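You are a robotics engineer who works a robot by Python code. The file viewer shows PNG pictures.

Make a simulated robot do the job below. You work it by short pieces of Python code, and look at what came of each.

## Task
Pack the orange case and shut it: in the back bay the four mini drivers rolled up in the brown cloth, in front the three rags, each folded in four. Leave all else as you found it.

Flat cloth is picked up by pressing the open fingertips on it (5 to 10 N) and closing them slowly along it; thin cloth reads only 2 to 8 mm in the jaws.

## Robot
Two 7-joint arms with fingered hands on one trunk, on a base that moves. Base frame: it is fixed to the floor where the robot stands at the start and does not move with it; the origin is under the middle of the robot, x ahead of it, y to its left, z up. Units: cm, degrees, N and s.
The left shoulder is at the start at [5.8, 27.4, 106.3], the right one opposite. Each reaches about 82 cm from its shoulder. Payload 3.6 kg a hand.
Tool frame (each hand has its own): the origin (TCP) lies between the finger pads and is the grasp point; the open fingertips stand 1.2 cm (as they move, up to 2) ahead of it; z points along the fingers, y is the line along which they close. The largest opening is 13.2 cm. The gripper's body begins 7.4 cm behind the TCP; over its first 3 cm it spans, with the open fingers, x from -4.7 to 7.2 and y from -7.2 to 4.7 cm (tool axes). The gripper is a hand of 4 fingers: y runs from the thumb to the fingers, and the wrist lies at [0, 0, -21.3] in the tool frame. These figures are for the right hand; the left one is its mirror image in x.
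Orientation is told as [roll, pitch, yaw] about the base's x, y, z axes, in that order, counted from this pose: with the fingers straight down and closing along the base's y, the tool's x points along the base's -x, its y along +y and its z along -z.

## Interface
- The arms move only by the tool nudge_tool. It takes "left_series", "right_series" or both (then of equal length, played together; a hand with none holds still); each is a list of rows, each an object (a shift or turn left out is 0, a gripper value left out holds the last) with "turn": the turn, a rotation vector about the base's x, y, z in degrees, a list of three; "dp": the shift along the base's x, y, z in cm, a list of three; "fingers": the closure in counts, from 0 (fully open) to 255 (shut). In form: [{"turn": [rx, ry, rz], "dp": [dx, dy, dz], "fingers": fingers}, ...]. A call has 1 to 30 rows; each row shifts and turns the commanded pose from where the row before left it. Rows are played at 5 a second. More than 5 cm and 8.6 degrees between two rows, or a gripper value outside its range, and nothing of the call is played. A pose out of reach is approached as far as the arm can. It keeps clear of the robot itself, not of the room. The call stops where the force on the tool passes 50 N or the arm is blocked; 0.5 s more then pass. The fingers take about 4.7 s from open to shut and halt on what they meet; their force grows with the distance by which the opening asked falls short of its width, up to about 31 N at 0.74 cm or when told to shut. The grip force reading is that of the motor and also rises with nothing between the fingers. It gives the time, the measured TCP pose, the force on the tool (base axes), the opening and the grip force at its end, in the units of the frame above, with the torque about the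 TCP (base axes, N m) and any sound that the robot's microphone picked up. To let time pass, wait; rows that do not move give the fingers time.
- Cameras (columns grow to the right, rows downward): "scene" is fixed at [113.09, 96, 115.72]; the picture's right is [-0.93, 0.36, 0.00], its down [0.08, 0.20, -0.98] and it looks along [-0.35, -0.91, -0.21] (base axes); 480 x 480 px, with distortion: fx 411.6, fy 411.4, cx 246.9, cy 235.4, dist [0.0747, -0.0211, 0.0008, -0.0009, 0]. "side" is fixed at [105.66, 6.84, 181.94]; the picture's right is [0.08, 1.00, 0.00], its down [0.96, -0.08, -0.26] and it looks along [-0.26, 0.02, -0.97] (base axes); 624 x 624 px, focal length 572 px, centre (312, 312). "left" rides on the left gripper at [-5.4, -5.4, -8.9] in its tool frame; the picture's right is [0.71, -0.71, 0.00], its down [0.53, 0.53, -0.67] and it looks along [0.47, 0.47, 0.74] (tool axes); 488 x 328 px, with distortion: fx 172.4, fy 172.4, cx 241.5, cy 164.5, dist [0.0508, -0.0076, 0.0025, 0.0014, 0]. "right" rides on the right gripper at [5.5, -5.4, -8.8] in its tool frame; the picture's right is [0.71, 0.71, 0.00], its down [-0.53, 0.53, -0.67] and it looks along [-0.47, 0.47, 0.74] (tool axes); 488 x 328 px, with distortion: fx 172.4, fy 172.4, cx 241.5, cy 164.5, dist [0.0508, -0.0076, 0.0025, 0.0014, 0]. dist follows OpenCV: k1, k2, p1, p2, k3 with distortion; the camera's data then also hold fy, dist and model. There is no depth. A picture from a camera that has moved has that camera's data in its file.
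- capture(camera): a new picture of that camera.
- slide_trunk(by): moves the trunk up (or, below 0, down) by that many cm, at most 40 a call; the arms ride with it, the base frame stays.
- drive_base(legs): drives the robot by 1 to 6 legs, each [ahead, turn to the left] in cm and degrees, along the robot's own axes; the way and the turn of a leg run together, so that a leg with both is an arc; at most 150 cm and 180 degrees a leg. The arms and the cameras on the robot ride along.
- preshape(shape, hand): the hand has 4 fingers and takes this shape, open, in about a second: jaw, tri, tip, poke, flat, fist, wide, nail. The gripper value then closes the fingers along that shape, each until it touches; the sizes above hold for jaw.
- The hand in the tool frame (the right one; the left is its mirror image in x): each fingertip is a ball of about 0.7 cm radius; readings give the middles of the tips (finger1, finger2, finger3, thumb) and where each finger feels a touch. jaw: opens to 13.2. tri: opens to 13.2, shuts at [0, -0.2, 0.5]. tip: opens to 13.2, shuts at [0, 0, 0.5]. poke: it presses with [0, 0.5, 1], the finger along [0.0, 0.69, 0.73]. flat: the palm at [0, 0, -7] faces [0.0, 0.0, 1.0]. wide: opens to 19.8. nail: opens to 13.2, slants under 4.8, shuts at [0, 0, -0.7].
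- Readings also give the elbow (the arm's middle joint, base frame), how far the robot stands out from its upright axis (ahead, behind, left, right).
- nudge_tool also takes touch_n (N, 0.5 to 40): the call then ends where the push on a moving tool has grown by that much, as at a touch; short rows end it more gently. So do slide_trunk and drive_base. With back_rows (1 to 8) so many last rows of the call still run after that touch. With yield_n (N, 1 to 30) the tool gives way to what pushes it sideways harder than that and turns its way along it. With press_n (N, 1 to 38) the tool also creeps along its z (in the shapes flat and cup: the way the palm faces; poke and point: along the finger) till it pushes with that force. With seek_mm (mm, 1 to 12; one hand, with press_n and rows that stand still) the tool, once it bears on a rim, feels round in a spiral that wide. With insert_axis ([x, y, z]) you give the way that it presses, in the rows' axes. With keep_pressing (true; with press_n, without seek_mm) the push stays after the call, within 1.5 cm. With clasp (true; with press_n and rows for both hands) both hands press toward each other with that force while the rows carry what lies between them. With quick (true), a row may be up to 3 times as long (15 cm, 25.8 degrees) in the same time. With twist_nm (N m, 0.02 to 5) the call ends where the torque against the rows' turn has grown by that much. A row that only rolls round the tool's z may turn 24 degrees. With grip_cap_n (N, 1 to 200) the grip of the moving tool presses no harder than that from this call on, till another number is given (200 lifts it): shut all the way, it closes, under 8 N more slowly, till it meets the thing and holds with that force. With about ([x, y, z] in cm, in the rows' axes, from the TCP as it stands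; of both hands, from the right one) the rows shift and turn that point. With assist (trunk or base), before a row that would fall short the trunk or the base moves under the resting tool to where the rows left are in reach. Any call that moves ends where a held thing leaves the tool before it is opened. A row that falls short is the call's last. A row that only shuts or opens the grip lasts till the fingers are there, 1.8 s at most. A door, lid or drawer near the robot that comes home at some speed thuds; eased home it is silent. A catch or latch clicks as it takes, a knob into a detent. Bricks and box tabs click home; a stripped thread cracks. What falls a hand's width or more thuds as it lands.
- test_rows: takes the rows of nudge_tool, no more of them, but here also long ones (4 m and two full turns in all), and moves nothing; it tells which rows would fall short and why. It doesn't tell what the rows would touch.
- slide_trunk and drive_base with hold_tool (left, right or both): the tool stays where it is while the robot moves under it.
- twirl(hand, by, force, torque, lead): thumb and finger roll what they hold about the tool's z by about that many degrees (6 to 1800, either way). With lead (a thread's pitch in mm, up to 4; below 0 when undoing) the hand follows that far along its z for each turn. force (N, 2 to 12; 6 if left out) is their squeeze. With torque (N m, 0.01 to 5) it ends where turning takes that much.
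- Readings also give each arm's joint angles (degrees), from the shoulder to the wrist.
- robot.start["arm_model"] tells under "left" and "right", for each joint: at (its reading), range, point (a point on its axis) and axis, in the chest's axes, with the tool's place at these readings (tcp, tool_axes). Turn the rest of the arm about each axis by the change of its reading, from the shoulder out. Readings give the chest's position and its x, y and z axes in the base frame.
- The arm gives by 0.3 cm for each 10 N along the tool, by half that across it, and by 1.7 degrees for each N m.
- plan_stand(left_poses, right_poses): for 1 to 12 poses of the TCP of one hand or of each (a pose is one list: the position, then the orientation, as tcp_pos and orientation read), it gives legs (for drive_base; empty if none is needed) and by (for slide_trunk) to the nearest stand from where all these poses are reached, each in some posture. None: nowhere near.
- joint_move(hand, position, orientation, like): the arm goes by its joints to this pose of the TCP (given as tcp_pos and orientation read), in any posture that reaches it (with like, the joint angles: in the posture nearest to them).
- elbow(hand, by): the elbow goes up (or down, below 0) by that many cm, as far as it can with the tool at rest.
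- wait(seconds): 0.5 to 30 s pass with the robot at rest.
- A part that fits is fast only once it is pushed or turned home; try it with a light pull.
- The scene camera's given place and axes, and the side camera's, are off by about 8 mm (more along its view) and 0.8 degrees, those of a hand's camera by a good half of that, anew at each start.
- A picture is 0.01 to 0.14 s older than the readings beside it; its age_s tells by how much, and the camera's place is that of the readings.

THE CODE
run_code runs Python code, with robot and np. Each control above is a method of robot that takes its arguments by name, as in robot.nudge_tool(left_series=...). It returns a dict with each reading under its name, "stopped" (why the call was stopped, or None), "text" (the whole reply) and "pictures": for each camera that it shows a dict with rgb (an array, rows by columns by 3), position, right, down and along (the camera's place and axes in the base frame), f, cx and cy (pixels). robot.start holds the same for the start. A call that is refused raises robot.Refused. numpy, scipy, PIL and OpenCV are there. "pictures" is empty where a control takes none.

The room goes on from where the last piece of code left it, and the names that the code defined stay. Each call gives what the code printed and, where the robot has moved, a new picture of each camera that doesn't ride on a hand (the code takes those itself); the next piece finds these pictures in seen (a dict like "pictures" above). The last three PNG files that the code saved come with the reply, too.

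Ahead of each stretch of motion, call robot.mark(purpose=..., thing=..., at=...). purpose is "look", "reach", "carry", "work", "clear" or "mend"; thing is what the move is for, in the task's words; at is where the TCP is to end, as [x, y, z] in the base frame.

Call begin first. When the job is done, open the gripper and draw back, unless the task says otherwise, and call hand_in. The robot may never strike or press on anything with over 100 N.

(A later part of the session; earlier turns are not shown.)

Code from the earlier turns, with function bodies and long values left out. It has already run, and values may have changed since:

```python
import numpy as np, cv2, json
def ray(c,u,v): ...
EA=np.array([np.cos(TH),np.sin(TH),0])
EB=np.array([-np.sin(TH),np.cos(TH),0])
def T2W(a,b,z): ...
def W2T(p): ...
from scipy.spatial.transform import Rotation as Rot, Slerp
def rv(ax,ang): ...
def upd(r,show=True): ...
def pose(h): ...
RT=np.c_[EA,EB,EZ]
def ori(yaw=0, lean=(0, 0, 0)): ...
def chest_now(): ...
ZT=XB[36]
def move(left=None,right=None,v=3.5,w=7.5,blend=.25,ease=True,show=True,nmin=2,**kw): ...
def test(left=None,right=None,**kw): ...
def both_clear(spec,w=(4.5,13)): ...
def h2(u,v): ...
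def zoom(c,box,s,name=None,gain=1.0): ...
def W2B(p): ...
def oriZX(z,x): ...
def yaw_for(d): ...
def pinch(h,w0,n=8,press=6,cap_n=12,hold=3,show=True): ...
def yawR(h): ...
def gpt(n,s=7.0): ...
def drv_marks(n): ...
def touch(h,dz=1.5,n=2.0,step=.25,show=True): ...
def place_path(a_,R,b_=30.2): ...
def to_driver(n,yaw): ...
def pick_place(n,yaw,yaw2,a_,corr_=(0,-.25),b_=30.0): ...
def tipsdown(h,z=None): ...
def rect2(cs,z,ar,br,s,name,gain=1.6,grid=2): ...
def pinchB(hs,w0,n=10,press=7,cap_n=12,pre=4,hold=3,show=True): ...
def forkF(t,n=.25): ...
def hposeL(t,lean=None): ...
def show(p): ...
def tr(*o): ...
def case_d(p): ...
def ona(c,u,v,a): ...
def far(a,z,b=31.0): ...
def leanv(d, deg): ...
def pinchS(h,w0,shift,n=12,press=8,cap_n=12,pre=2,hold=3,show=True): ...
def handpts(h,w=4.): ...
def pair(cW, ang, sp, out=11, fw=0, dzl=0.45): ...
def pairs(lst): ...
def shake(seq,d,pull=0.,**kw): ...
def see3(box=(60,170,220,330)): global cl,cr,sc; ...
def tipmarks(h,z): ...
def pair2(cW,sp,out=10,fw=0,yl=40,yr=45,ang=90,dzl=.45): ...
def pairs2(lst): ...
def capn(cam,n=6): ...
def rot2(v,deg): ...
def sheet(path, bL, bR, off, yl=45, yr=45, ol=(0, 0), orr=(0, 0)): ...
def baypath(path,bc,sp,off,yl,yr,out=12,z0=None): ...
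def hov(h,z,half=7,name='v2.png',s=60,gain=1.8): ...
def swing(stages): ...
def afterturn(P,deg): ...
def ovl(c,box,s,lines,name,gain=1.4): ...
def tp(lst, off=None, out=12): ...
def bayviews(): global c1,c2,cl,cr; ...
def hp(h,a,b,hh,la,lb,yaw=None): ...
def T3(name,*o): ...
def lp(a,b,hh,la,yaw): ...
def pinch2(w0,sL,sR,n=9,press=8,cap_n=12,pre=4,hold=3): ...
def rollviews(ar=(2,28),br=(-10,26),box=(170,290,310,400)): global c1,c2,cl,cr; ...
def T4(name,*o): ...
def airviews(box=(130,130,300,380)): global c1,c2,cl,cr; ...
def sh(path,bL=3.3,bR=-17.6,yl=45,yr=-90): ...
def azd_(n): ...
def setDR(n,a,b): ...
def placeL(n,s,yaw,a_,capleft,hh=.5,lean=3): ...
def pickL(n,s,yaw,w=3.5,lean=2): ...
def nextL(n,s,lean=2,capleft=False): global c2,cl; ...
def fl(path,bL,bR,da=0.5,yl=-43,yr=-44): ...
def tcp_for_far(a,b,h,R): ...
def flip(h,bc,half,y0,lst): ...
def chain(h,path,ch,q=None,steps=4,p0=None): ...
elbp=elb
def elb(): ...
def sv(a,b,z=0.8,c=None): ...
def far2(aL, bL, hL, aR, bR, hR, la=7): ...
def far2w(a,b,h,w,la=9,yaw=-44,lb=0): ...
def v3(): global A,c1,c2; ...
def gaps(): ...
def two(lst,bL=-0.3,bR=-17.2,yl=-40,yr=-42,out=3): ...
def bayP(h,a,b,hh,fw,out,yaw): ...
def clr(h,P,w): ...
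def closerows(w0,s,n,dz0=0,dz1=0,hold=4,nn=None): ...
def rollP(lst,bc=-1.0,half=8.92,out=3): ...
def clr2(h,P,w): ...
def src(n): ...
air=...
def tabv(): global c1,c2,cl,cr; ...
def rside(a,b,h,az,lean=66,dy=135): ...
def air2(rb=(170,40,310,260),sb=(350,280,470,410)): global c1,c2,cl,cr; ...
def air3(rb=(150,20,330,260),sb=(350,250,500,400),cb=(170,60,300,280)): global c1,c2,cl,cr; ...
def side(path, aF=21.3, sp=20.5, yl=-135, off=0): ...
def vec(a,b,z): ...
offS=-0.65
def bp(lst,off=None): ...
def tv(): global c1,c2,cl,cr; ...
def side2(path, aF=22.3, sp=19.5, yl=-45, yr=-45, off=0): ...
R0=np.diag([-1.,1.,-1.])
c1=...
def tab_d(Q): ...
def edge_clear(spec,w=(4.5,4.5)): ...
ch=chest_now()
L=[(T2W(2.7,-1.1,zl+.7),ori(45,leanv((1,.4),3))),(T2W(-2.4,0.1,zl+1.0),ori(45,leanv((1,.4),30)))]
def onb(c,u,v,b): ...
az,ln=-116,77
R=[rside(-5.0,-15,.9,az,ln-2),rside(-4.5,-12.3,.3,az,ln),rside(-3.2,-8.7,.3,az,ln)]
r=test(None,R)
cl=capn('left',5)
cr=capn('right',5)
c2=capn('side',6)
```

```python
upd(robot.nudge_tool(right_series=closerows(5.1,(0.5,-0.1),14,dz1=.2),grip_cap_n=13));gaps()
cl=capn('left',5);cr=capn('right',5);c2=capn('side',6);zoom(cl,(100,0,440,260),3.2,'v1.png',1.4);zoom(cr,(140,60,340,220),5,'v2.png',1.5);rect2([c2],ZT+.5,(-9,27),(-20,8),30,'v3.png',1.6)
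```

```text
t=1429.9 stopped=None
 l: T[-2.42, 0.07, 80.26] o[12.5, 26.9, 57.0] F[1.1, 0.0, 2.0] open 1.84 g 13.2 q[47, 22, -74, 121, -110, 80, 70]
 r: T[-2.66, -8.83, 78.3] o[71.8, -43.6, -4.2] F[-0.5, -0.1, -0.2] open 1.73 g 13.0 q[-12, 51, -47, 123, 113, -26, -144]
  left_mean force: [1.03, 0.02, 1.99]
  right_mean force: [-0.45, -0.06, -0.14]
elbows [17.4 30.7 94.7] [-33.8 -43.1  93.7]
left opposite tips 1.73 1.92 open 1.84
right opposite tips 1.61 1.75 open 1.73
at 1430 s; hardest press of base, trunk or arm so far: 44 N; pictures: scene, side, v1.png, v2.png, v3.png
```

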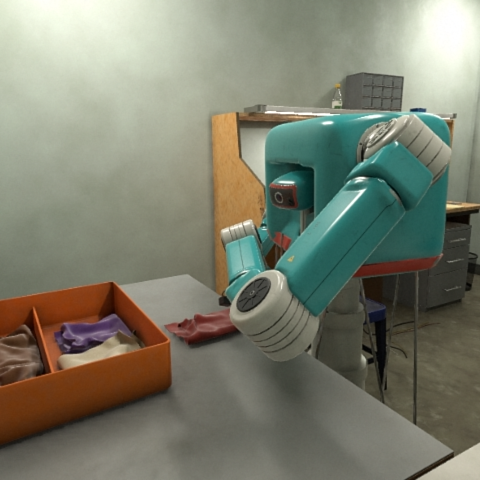

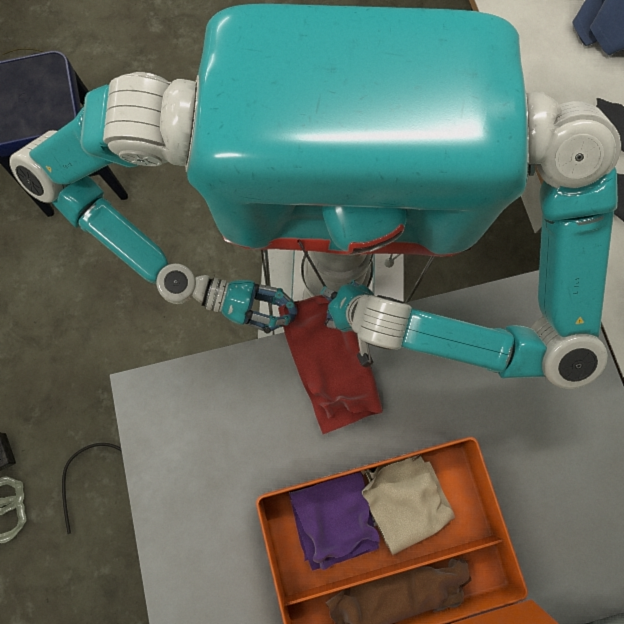

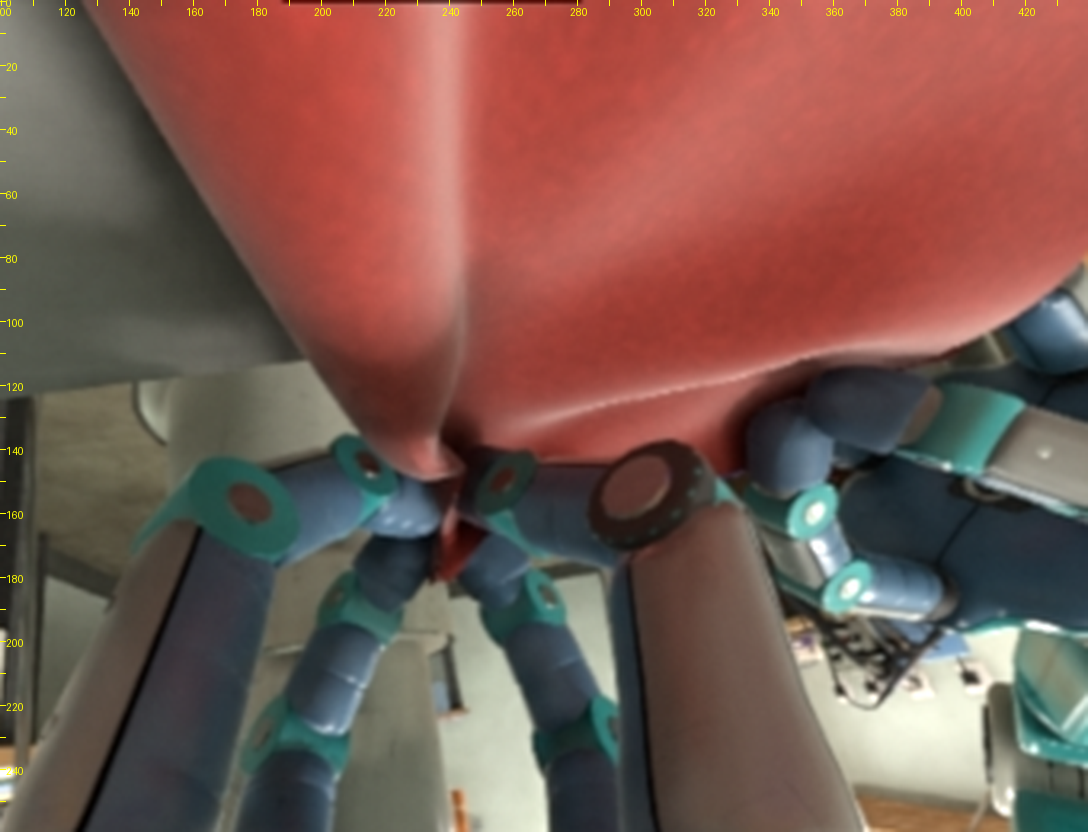

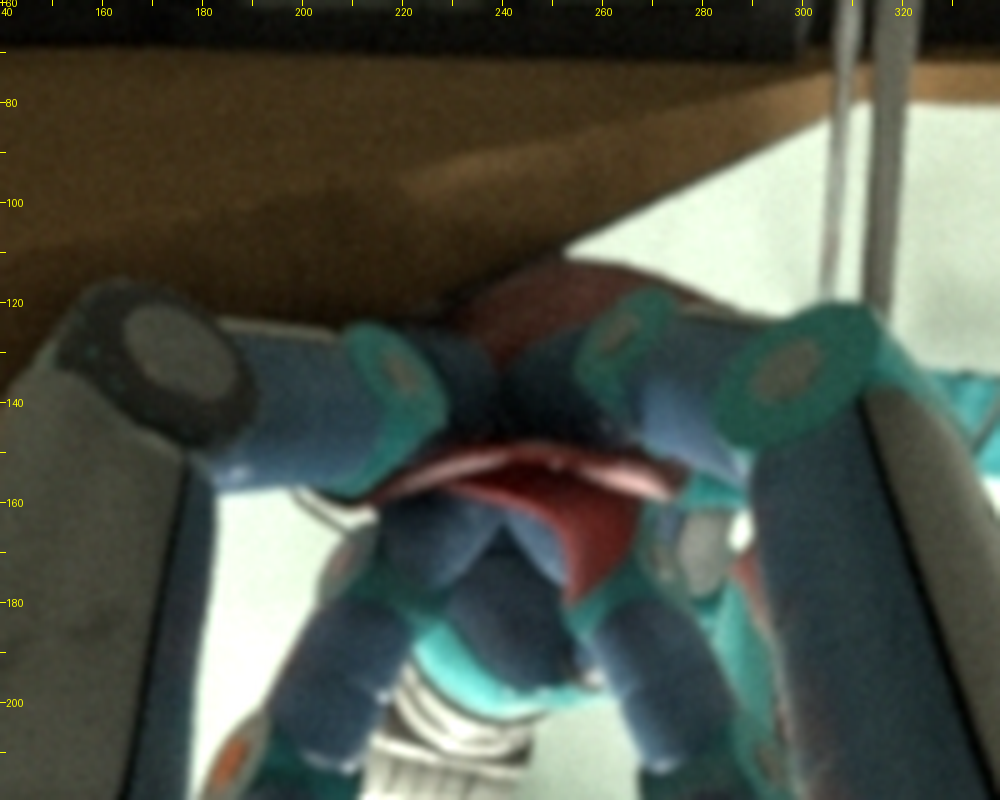

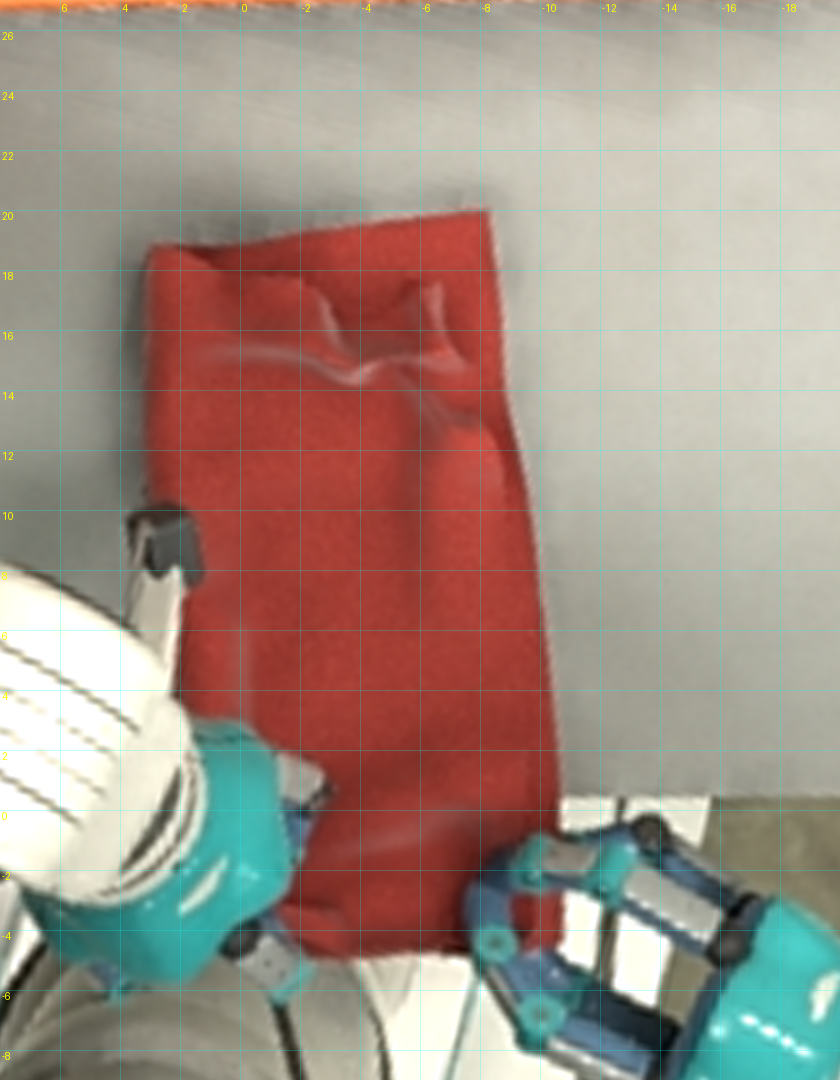

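```python
RRg=pose('right')[1].copy()
def Rr_(phi,th): return rv(EB,th)@rv(EA,-phi)@RRg
print('wrist dir',(RT.T@-Rr_(60,0)[:,2]).round(2),(RT.T@-Rr_(60,40)[:,2]).round(2))
def yawlean(Rm):
    w=RT.T@-Rm[:,2];ln=np.degrees(np.arccos(w[2]));Lr=Rot.from_rotvec(np.radians(leanv(w[:2],ln))).as_matrix()
    Y=Lr.T@RT.T@Rm@R0;return round(np.degrees(np.arctan2(Y[1,0],Y[0,0])),1),(w[:2]/np.linalg.norm(w[:2])*ln).round(1)
for a_ in((0,0),(60,0),(60,26),(60,42)): print(a_,yawlean(Rr_(*a_)))
def pair(lst):
    L=[];R=[]
    for a,h,t,b,sp,dh,la,lo,phi,th in lst:
        ta,tz=np.cos(np.radians(t)),np.sin(np.radians(t))
        Rl=ori(45,leanv((la,lo),np.hypot(la,lo)));Rm=Rr_(phi,th)
        L.append((T2W(a-offS*ta,b+sp/2,ZT+.4+h+dh/2-offS*tz)-.5*Rl[:,2],Rl));R.append((T2W(a+offS*ta,b-sp/2,ZT+h-dh/2+offS*tz)-.5*Rm[:,2],Rm))
    return L,R
offS=.25
L,R=pair([(-1.7,4,160,-4.2,8.2,.8,28,11,14,7),(1.5,9.5,140,-4.2,7.9,.4,28,12,34,20),(6.5,15.5,120,-4.5,7.7,.1,28,13,50,33),(12.5,20.5,100,-6,7.6,0,28,13,58,42),(18,24,90,-9,7.6,0,26,13,60,42)])
ch=chest_now()
for h,Pth in(('left',L),('right',R)):
    for q,e1,e2,_ in chain(h,Pth,ch,p0=pose(h)): print(h,q.round(0),round(e1,1),round(e2,1),elbp(h,q,ch))
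edge_clear({'left':L,'right':R},(1.8,1.7));both_clear({'left':L,'right':R},(1.8,1.7));r=test(L,R)
```

```text
wrist dir [-0.43 -0.24  0.87] [ 0.23 -0.24  0.94]
(0, 0) (np.float64(19.0), array([-33.8, -69.1]))
(60, 0) (np.float64(35.2), array([-25.6, -14.5]))
(60, 26) (np.float64(32.0), array([ -0.2, -14. ]))
(60, 42) (np.float64(30.0), array([ 15.5, -14.2]))
left [  49.   23.  -70.  122. -105.   82.   71.] 0.0 0.0 [18. 31. 18.]
left [ 54.  25. -62. 123. -97.  85.  71.] 0.0 0.0 [20. 31. 21.]
left [ 60.  28. -54. 119. -86.  89.  67.] 0.0 0.0 [22. 31. 25.]
left [ 67.  28. -48. 107. -79.  94.  60.] 0.0 0.0 [24. 29. 29.]
left [ 75.  25. -47.  92. -77.  99.  52.] 0.0 0.0 [25. 26. 32.]
right [-10.  51. -42. 139.  61. -38. -85.] 0.0 0.0 [-33. -44.  16.]
right [   2.    8.  -21.  143.   49. -114.  -74.] 0.9 2.2 [-21. -26.   6.]
right [  42.   22.  -33.  130.   77. -114.  -40.] 0.0 0.0 [ -2. -36.  16.]
right [  62.   25.  -38.  108.   94. -114.  -45.] 0.0 0.0 [  4. -36.  26.]
right [  73.   29.  -41.   93.   98. -114.  -57.] 0.0 0.0 [  6. -37.  32.]
left table clearance [ 1.9  2.3  3.2  4.5  6.1  7.7  9.5 11.5 13.5 15.5 17.5 19.5 21.1 22.3
 22.7]
right table clearance [ 1.3  1.3  2.2  3.5  5.2  7.1  9.1 11.3 13.5 15.7 17.8 19.7 21.4 22.6
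 23. ]
min hands, caseL, caseR, tableL, tableR [ 1.8 12.4 16.9  0.8 -6.7]
15 rows: right hand would fall short: row 5, 6, 7 (row 5: joint 4 at its end (1 is at the shoulder); short by 1.7 cm and 6.0 degrees; another posture of the arm reaches the last pose; with assist the robot looks for a place from which the rows are in reach)
left fingertips at the last pose, as now bent (base frame): [[98.2, 13.0, 102.0], [97.1, 12.9, 102.4], [97.3, 11.7, 102.7], [98.6, 11.7, 102.1]]
right fingertips at the last pose, as now bent (base frame): [[98.2, 4.1, 102.6], [98.4, 5.3, 102.7], [99.5, 5.1, 102.5], [99.5, 3.9, 102.1]]
at 1430 s; hardest press of base, trunk or arm so far: 44 N; pictures: scene, side
```

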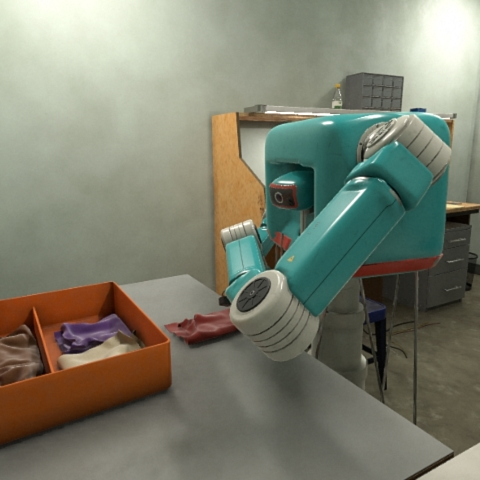

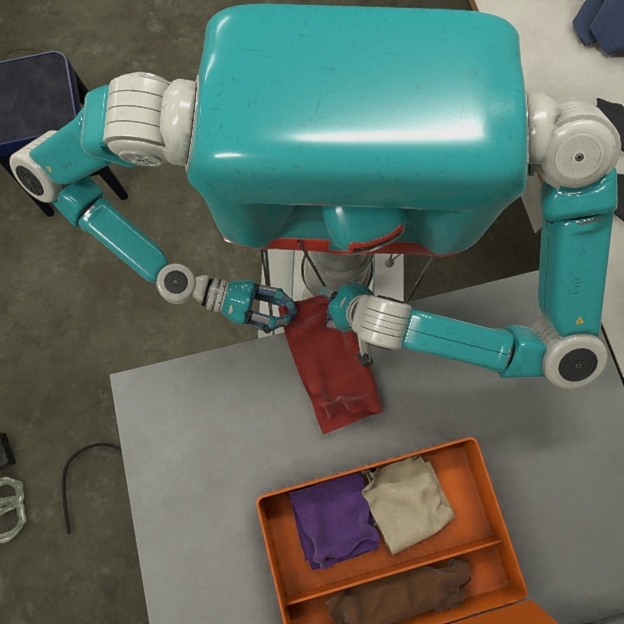

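```python
for lst in ([(-1.5,3.8,160,-4.2,8.4,.8,28,11,0,15),(3,8,135,-4.2,8.4,.4,28,12,2,42),(8.5,13.5,115,-4.5,8.2,.1,28,13,18,55),(14,19.5,98,-6,7.9,0,28,13,40,48),(19,24,90,-9,7.7,0,26,13,55,36)],
            [(-1.2,3.5,160,-4.2,8.4,.8,28,11,0,15),(4,7,135,-4.2,8.4,.4,28,12,4,42),(10,12.5,115,-4.5,8.2,.1,28,13,22,50),(15,19,98,-6,7.9,0,28,13,40,42),(19,24,90,-9,7.7,0,26,13,52,32)]):
    L,R=pair(lst)
    for q,e1,e2,_ in chain('right',R,ch,p0=pose('right')): print(q.round(0),round(e1,1),round(e2,1),elbp('right',q,ch))
    edge_clear({'right':R},(1.8,1.7));both_clear({'left':L,'right':R},(1.8,1.7));r=test(L,R)
```

```text
[   4.   61.  -60.  132.   94.  -16. -101.] 0.0 0.0 [-27. -48.  20.]
[ 22.  58. -54. 133.  88. -38. -50.] 0.0 0.0 [-19. -49.  21.]
[ 48.  51. -54. 120. 106. -63. -40.] 0.0 0.0 [ -7. -47.  25.]
[ 68.  43. -55. 106. 111. -83. -49.] 0.0 0.0 [  2. -43.  32.]
[ 80.  41. -56.  98. 107. -93. -60.] 0.0 0.0 [  4. -41.  38.]
right table clearance [ 1.3  1.3  1.6  2.2  3.3  4.7  6.5  8.9 11.  13.1 15.2 17.2 19.2 21.1
 22.5 23. ]
min hands, caseL, caseR, tableL, tableR [ 2.2  9.9 14.9  0.9 -6.9]
16 rows: every row is in reach
left fingertips at the last pose, as now bent (base frame): [[99.2, 13.1, 102.0], [98.1, 13.1, 102.5], [98.3, 11.9, 102.7], [99.6, 11.9, 102.1]]
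right fingertips at the last pose, as now bent (base frame): [[99.2, 4.2, 102.4], [99.4, 5.3, 102.7], [100.4, 5.1, 102.5], [100.4, 4.0, 102.1]]
[   5.   60.  -60.  131.   96.  -16. -102.] 0.0 0.0 [-27. -48.  19.]
[ 24.  57. -56. 130.  89. -39. -51.] 0.0 0.0 [-18. -49.  20.]
[ 50.  49. -55. 118. 103. -64. -45.] 0.0 0.0 [ -6. -47.  25.]
[ 68.  44. -55. 108. 107. -80. -50.] 0.0 0.0 [  1. -44.  32.]
[ 79.  44. -55. 102. 105. -89. -58.] 0.0 0.0 [  3. -43.  37.]
right table clearance [ 1.3  1.1  1.2  1.6  2.7  3.9  5.6  8.  10.2 12.7 15.3 17.9 20.5 22.4
 23. ]
min hands, caseL, caseR, tableL, tableR [ 2.4  8.3 13.7  0.8 -6.9]
15 rows: every row is in reach
left fingertips at the last pose, as now bent (base frame): [[99.2, 13.1, 102.0], [98.1, 13.1, 102.4], [98.3, 11.8, 102.7], [99.6, 11.8, 102.1]]
right fingertips at the last pose, as now bent (base frame): [[99.1, 4.2, 102.4], [99.4, 5.3, 102.7], [100.4, 5.1, 102.6], [100.4, 4.0, 102.1]]
at 1430 s; hardest press of base, trunk or arm so far: 44 N; pictures: scene, side
```

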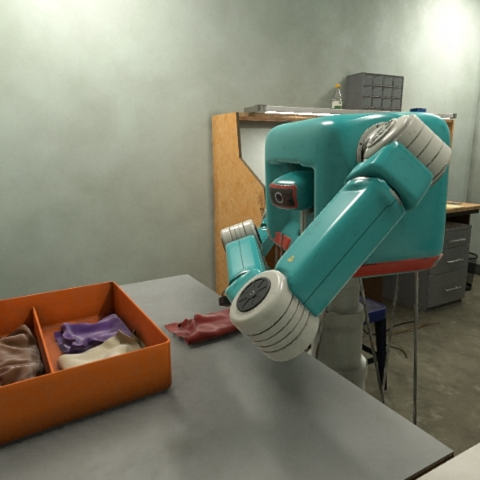

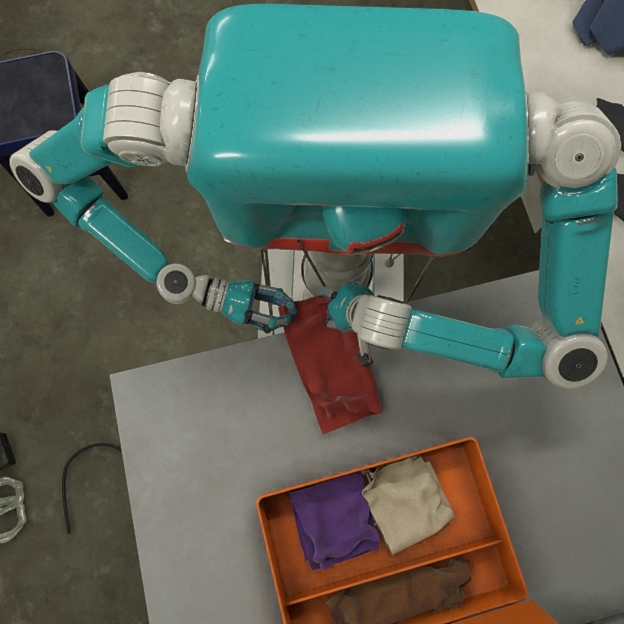

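```python
LIFT=[(-1.5,3.8,160,-4.2,8.4,.8,28,11,0,15),(3,8,135,-4.2,8.4,.4,28,12,2,42),(8.5,13.5,115,-4.5,8.2,.1,28,13,18,55),(14,19.5,98,-6,7.9,0,28,13,40,48),(19,24,90,-9,7.7,0,26,13,55,36)]
L,R=pair(LIFT[:3]);r=test(L,R)
robot.mark(purpose='carry',thing='red rag, folded once',at=R[-1][0].round(1).tolist())
if 'every row' in r['text']: move(L,R,v=1.5,w=4.5)
gaps();air(box=(150,200,290,360),sb=(250,290,430,470))
```

```text
11 rows: every row is in reach
left fingertips at the last pose, as now bent (base frame): [[88.2, 16.2, 91.5], [87.1, 16.1, 92.0], [87.4, 14.9, 92.3], [88.6, 14.9, 91.6]]
right fingertips at the last pose, as now bent (base frame): [[87.9, 6.9, 92.0], [88.7, 7.7, 92.4], [89.4, 7.2, 91.7], [88.7, 6.5, 91.0]]
t=1433.7 stopped=None
 l: T[8.95, -0.23, 92.02] o[12.2, 28.9, 57.3] F[0.6, 0.1, 2.1] open 1.84 g 13.3 q[59, 30, -55, 116, -86, 88, 62]
 r: T[8.51, -8.97, 91.94] o[50.4, 10.1, 12.5] F[-0.6, 0.1, 0.2] open 1.56 g 12.4 q[52, 53, -58, 121, 109, -59, -42]
elbows [ 22.4  31.9 102.5] [ -6.2 -47.9 104.9]
left opposite tips 1.73 1.92 open 1.84
right opposite tips 1.7 1.6 open 1.56
at 1434 s; hardest press of base, trunk or arm so far: 44 N; pictures: scene, side, v1.png, v3.png, v2.png
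```

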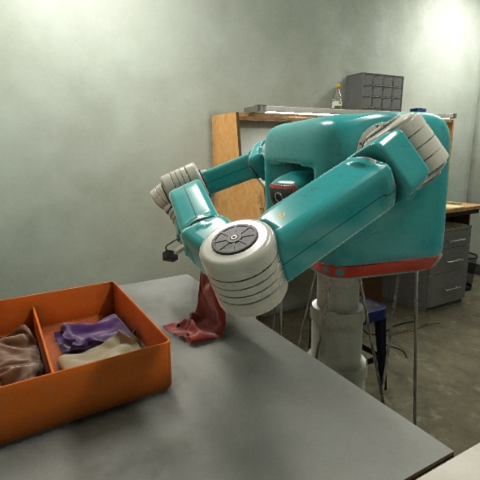

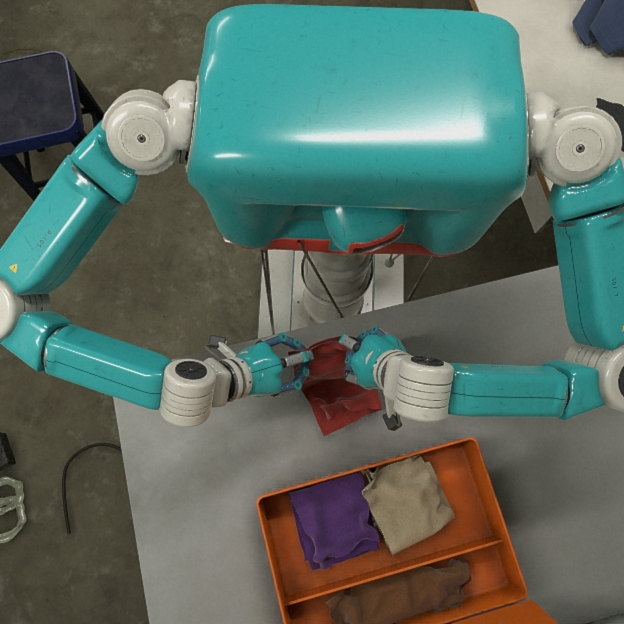

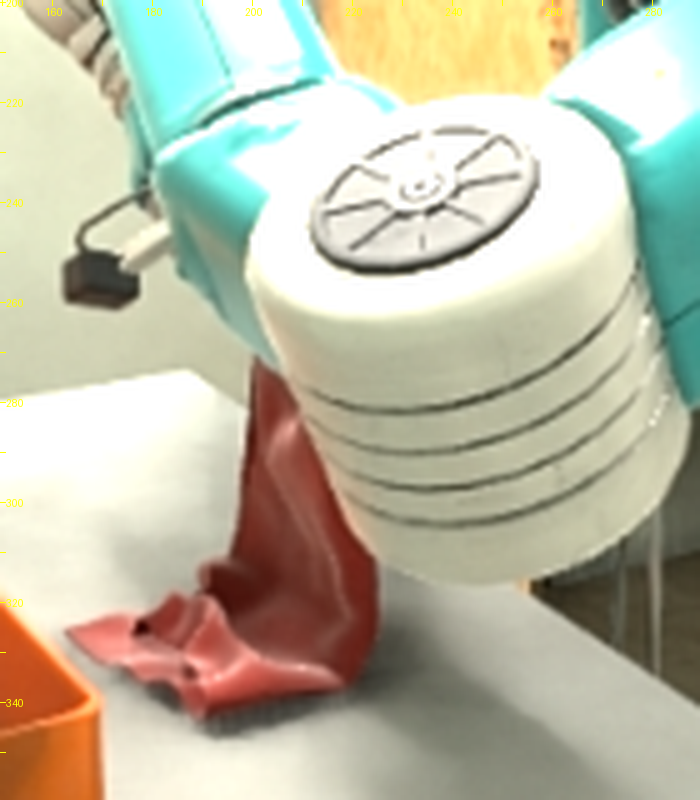

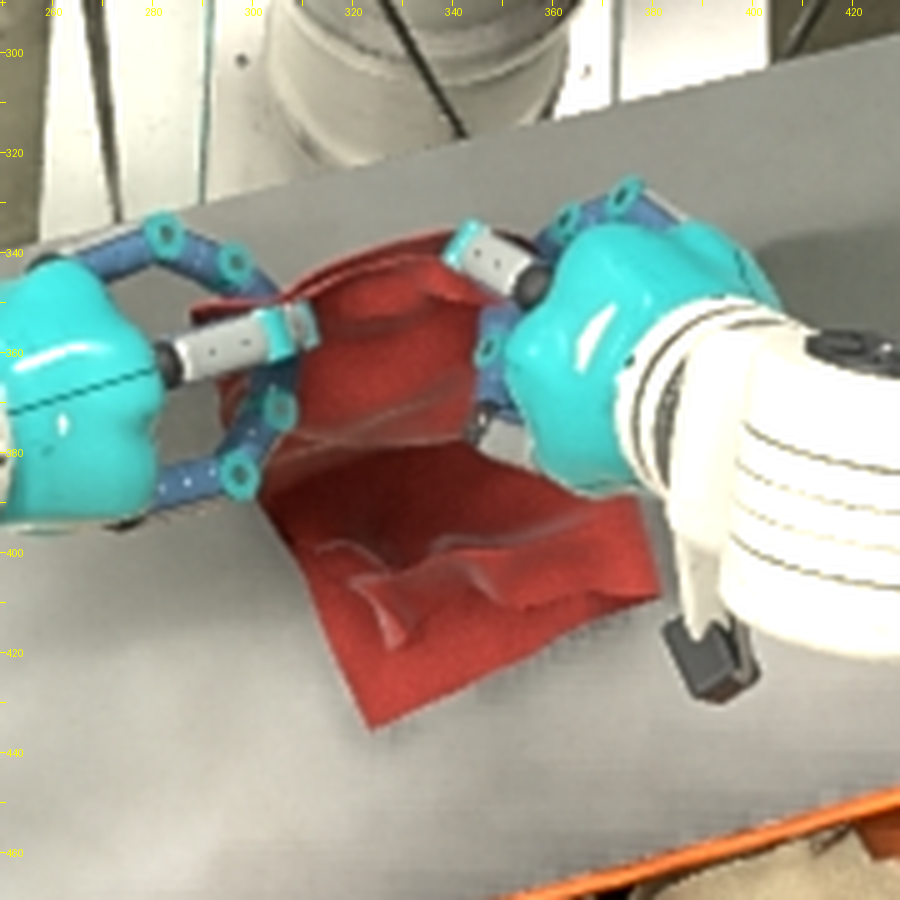

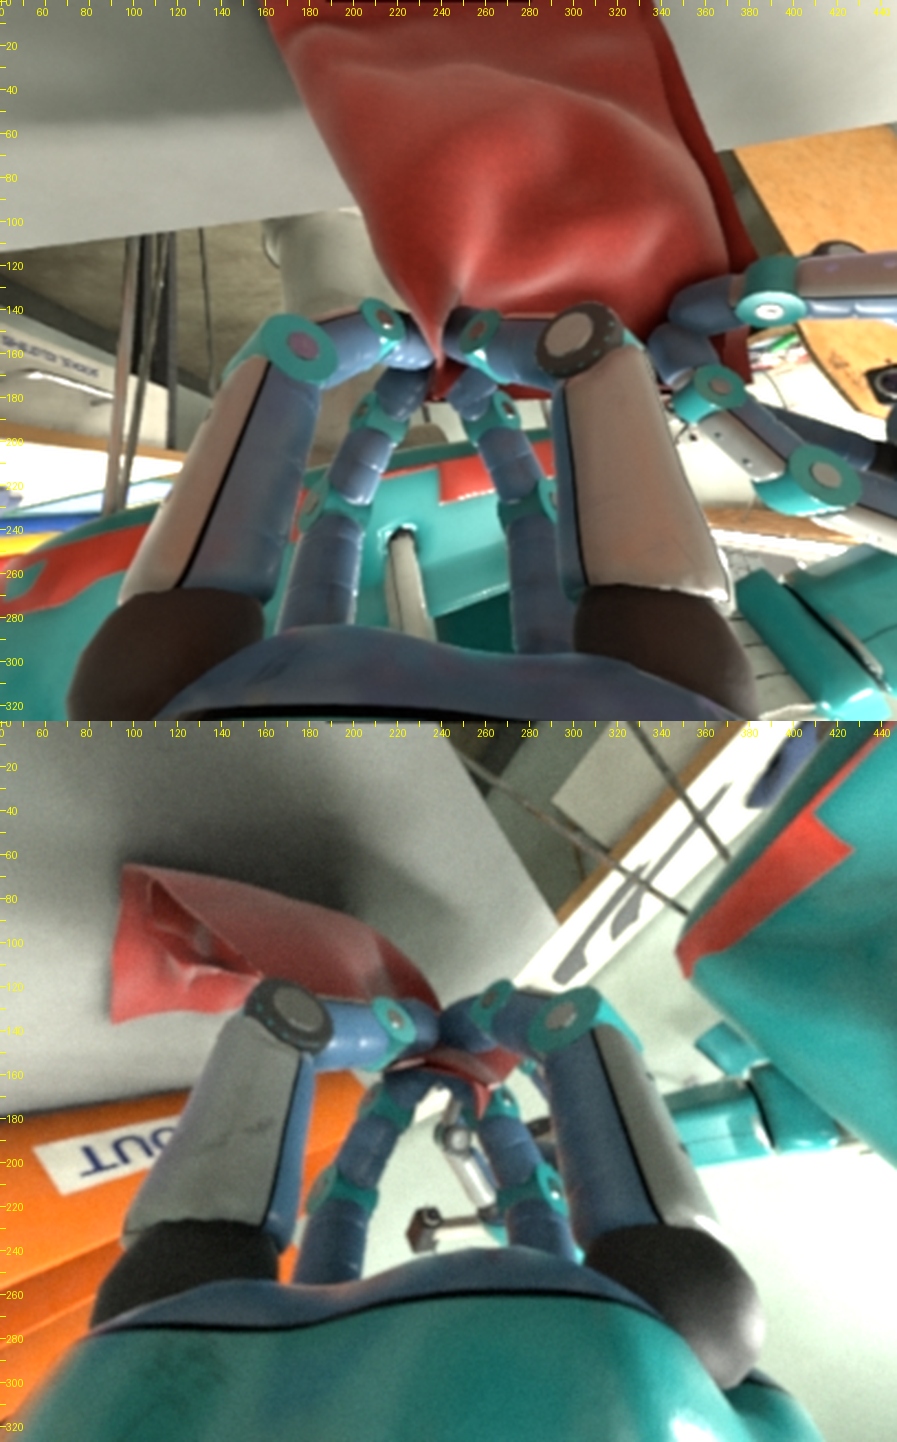

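```python
L,R=pair([(13.5,20,98,-5.5,7.9,0,28,13,36,50),(18,25,90,-8.5,7.7,0,28,13,50,42)]);both_clear({'left':L,'right':R},(1.8,1.7));r=test(L,R)
robot.mark(purpose='carry',thing='red rag, folded once',at=R[-1][0].round(1).tolist())
if 'every row' in r['text']: move(L,R,v=1.4,w=4.5)
gaps();air(box=(110,190,260,360),sb=(250,320,430,500))
```

```text
min hands, caseL, caseR, tableL, tableR [ 2.5 10.2 15.1 12.8 12.5]
7 rows: every row is in reach
left fingertips at the last pose, as now bent (base frame): [[98.0, 13.4, 103.0], [96.9, 13.3, 103.4], [97.2, 12.1, 103.7], [98.5, 12.1, 103.1]]
right fingertips at the last pose, as now bent (base frame): [[98.0, 4.5, 103.4], [98.4, 5.6, 103.6], [99.3, 5.4, 103.3], [99.2, 4.4, 103.0]]
t=1437.5 stopped=None
 l: T[18.16, -4.59, 103.41] o[11.3, 28.8, 57.3] F[0.6, 0.2, 1.8] open 1.84 g 12.7 q[76, 27, -47, 92, -74, 98, 52]
 r: T[18.13, -12.51, 103.51] o[26.9, 2.6, 33.8] F[-0.3, 0.7, -0.1] open 1.56 g 13.5 q[82, 43, -58, 97, 115, -91, -58]
elbows [ 24.8  26.9 111.2] [  3.7 -41.8 116.4]
left opposite tips 1.73 1.92 open 1.84
right opposite tips 1.7 1.7 open 1.56
at 1438 s; hardest press of base, trunk or arm so far: 44 N; pictures: scene, side, v1.png, v3.png, v2.png
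```

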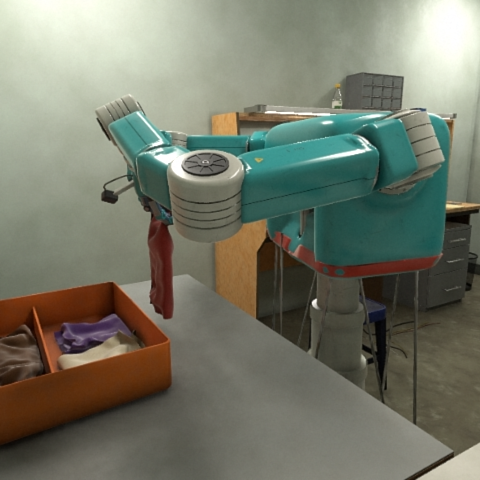

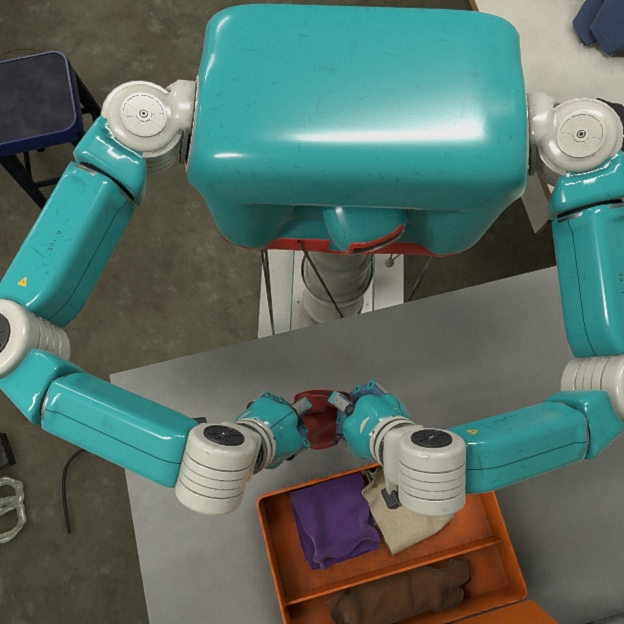

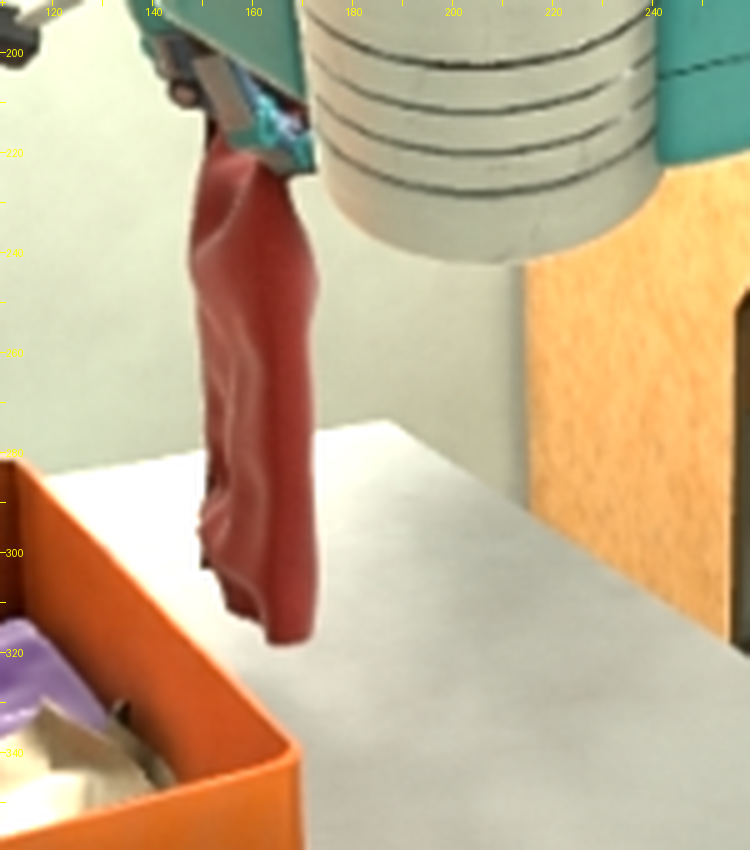

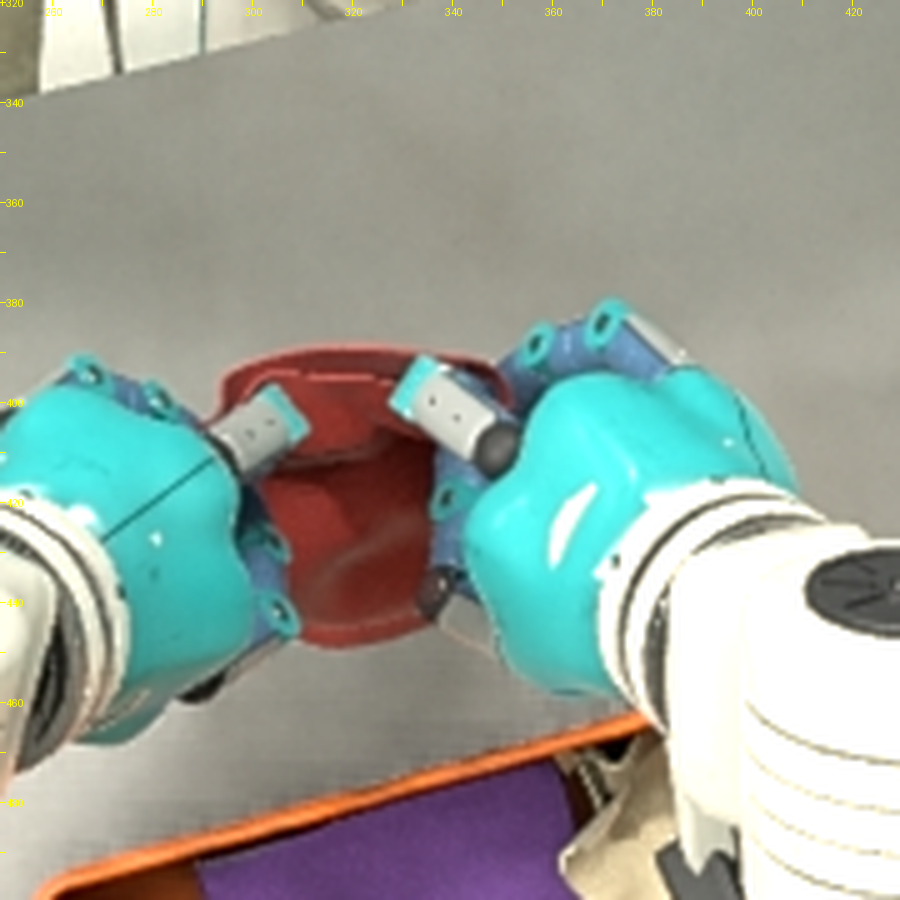

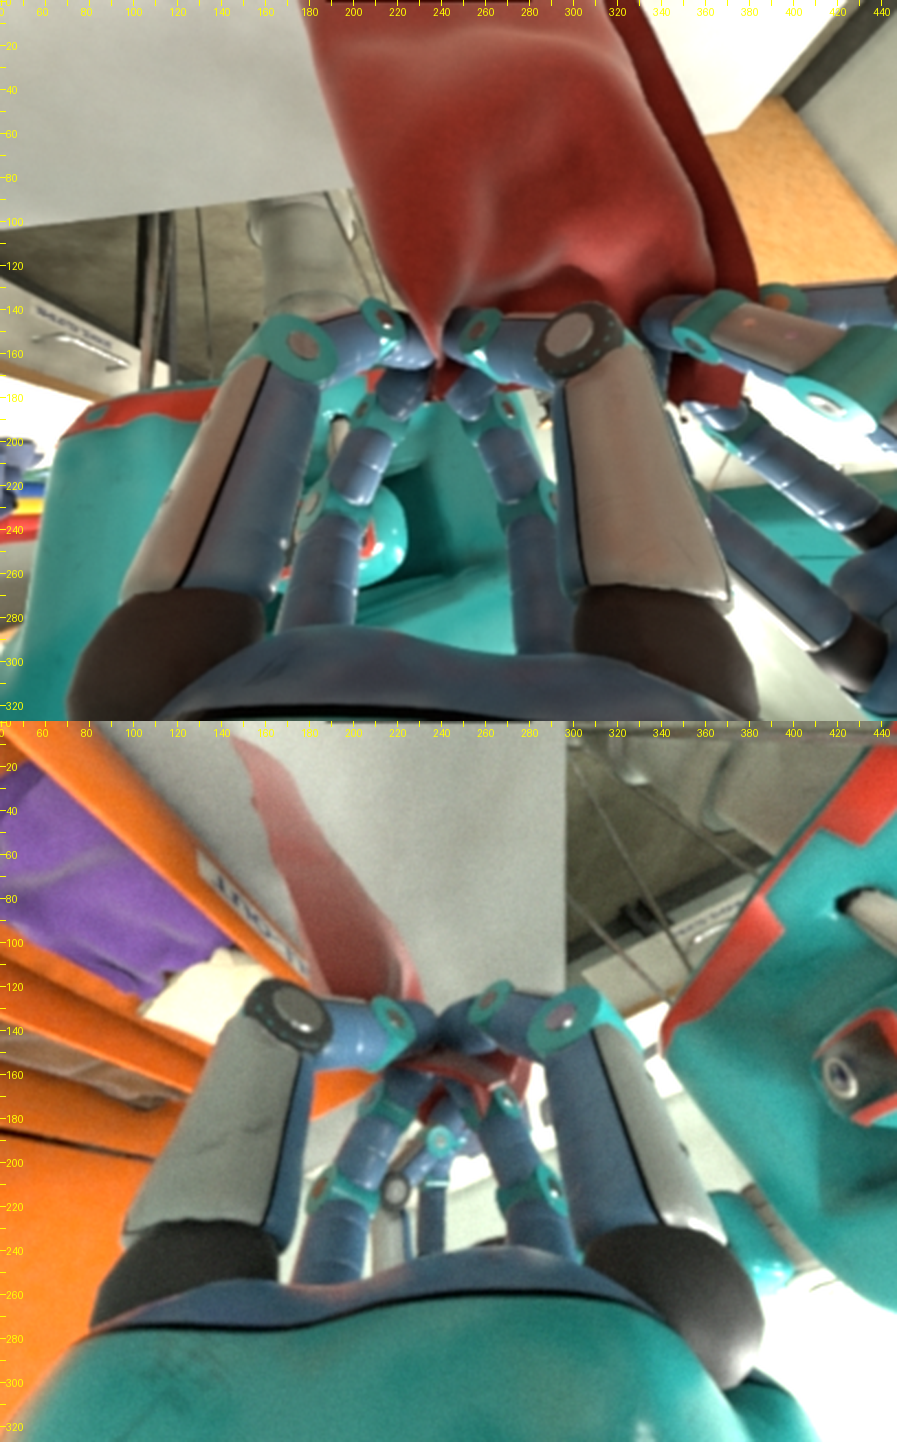

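```python
print('crease end',onb(c1,168,318,-2.6),'right end',onb(cr,147,10,-14.5))
bc=-10.2
OVER=[(25,24.3,90,bc,7.7,0,24,13,54,42),(32,22,70,bc,7.7,0,15,13,56,36),(37.5,17.5,40,bc,7.7,0,3,13,58,26),(42,13.5,22,bc,7.7,0,-12,13,58,14),(44.3,12,20,bc,7.7,0,-20,13,58,8),(46.3,11.5,30,bc,7.7,0,-27,13,58,3)]
L,R=pair(OVER)
for h,Pth in(('left',L),('right',R)):
    for q,e1,e2,_ in chain(h,Pth,ch,p0=pose(h)): print(h,q.round(0),round(e1,1),round(e2,1),elbp(h,q,ch))
both_clear({'left':L,'right':R},(1.8,1.7));r=test(L,R)
```

```text
crease end [20.9 -2.6  4.3] right end [ 20.8 -14.5   5.4]
left [ 81.  24. -49.  74. -78. 100.  38.] 0.0 0.0 [25. 24. 35.]
left [ 84.  23. -53.  63. -86.  97.  27.] 0.0 0.0 [25. 24. 36.]
left [ 82.  23. -57.  60. -96.  88.  22.] 0.0 0.0 [24. 24. 35.]
left [  80.   24.  -63.   64. -109.   77.   25.] 0.0 0.0 [24. 24. 34.]
left [  78.   24.  -66.   65. -117.   71.   28.] 0.0 0.0 [24. 25. 33.]
left [  78.   23.  -68.   65. -124.   67.   31.] 0.0 0.0 [24. 25. 32.]
right [ 87.  34. -61.  73. 112. -98. -73.] 0.0 0.0 [  7. -37.  39.]
right [ 90.  24. -64.  51. 105. -96. -88.] 0.0 0.0 [  9. -32.  39.]
right [ 90.  17. -67.  38.  99. -86. -99.] 0.0 0.0 [ 10. -28.  38.]
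right [  86.   14.  -68.   35.   94.  -71. -104.] 0.0 0.0 [ 10. -27.  36.]
right [  85.   12.  -68.   31.   92.  -64. -108.] 0.0 0.0 [ 10. -26.  34.]
right [  85.   10.  -68.   26.   91.  -58. -112.] 0.0 0.0 [ 10. -25.  34.]
min hands, caseL, caseR, tableL, tableR [ 2.   3.3  4.6 10.3 10.2]
13 rows: every row is in reach
left fingertips at the last pose, as now bent (base frame): [[125.8, 16.2, 90.1], [124.8, 16.1, 89.5], [124.9, 14.8, 89.8], [126.2, 15.0, 90.4]]
right fingertips at the last pose, as now bent (base frame): [[126.4, 7.3, 89.3], [126.5, 8.5, 89.7], [127.4, 8.3, 90.1], [127.6, 7.2, 89.8]]
at 1438 s; hardest press of base, trunk or arm so far: 44 N; pictures: scene, side
```

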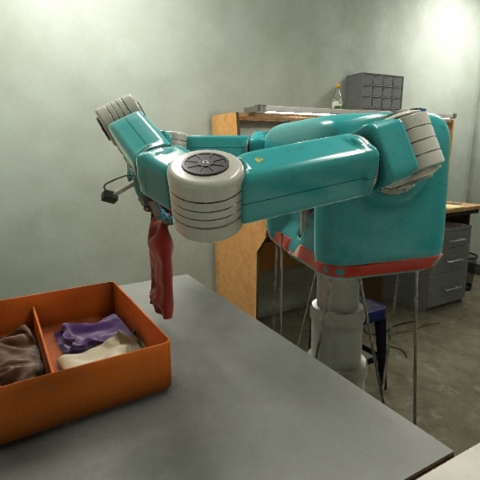

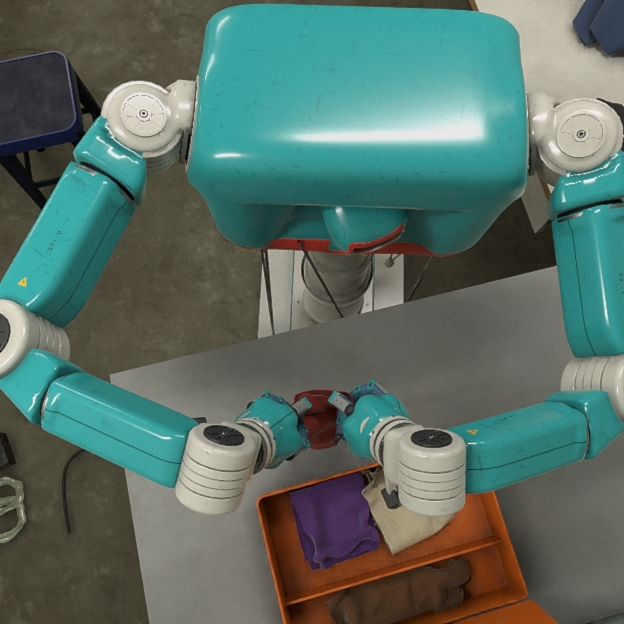

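```python
OVER=[(22.5,21.8,90,bc+.4,7.7,0,27,13,52,42),(29,20.3,75,bc,7.7,0,24,13,54,42),(34.5,16.5,45,bc,7.7,0,12,13,56,36),(39.5,13,22,bc,7.7,0,-3,13,58,25)]
L,R=pair(OVER)
both_clear({'left':L,'right':R},(1.8,1.7));r=test(L,R)
robot.mark(purpose='carry',thing='red rag, over the rim into the front bay',at=R[-1][0].round(1).tolist())
if 'every row' in r['text']: move(L,R,v=1.4,w=4.5,touch_n=8)
gaps();air(box=(50,230,200,380),sb=(250,420,430,600))
```

```text
min hands, caseL, caseR, tableL, tableR [ 2.1  5.1  5.9 12.3 12.1]
10 rows: every row is in reach
left fingertips at the last pose, as now bent (base frame): [[119.3, 15.2, 91.5], [118.1, 15.1, 91.3], [118.3, 13.8, 91.6], [119.7, 13.9, 91.7]]
right fingertips at the last pose, as now bent (base frame): [[119.7, 6.2, 91.1], [119.9, 7.4, 91.3], [120.9, 7.2, 91.4], [121.0, 6.1, 91.1]]
t=1448.8 stopped=None
 l: T[39.3, -6.25, 91.68] o[-11.3, 7.2, 53.3] F[0.2, 0.6, 2.1] open 1.82 g 13.2 q[79, 22, -60, 61, -102, 82, 22]
 r: T[39.61, -14.25, 91.4] o[12.6, -9.3, 39.4] F[-0.1, 0.6, -0.2] open 1.56 g 13.3 q[89, 7, -65, 20, 95, -83, -110]
elbows [ 24.3  24.  111. ] [ 10.2 -23.4 113.9]
left opposite tips 1.57 1.92 open 1.82
right opposite tips 1.7 1.7 open 1.56
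at 1449 s; hardest press of base, trunk or arm so far: 44 N; pictures: scene, side, v1.png, v3.png, v2.png
```

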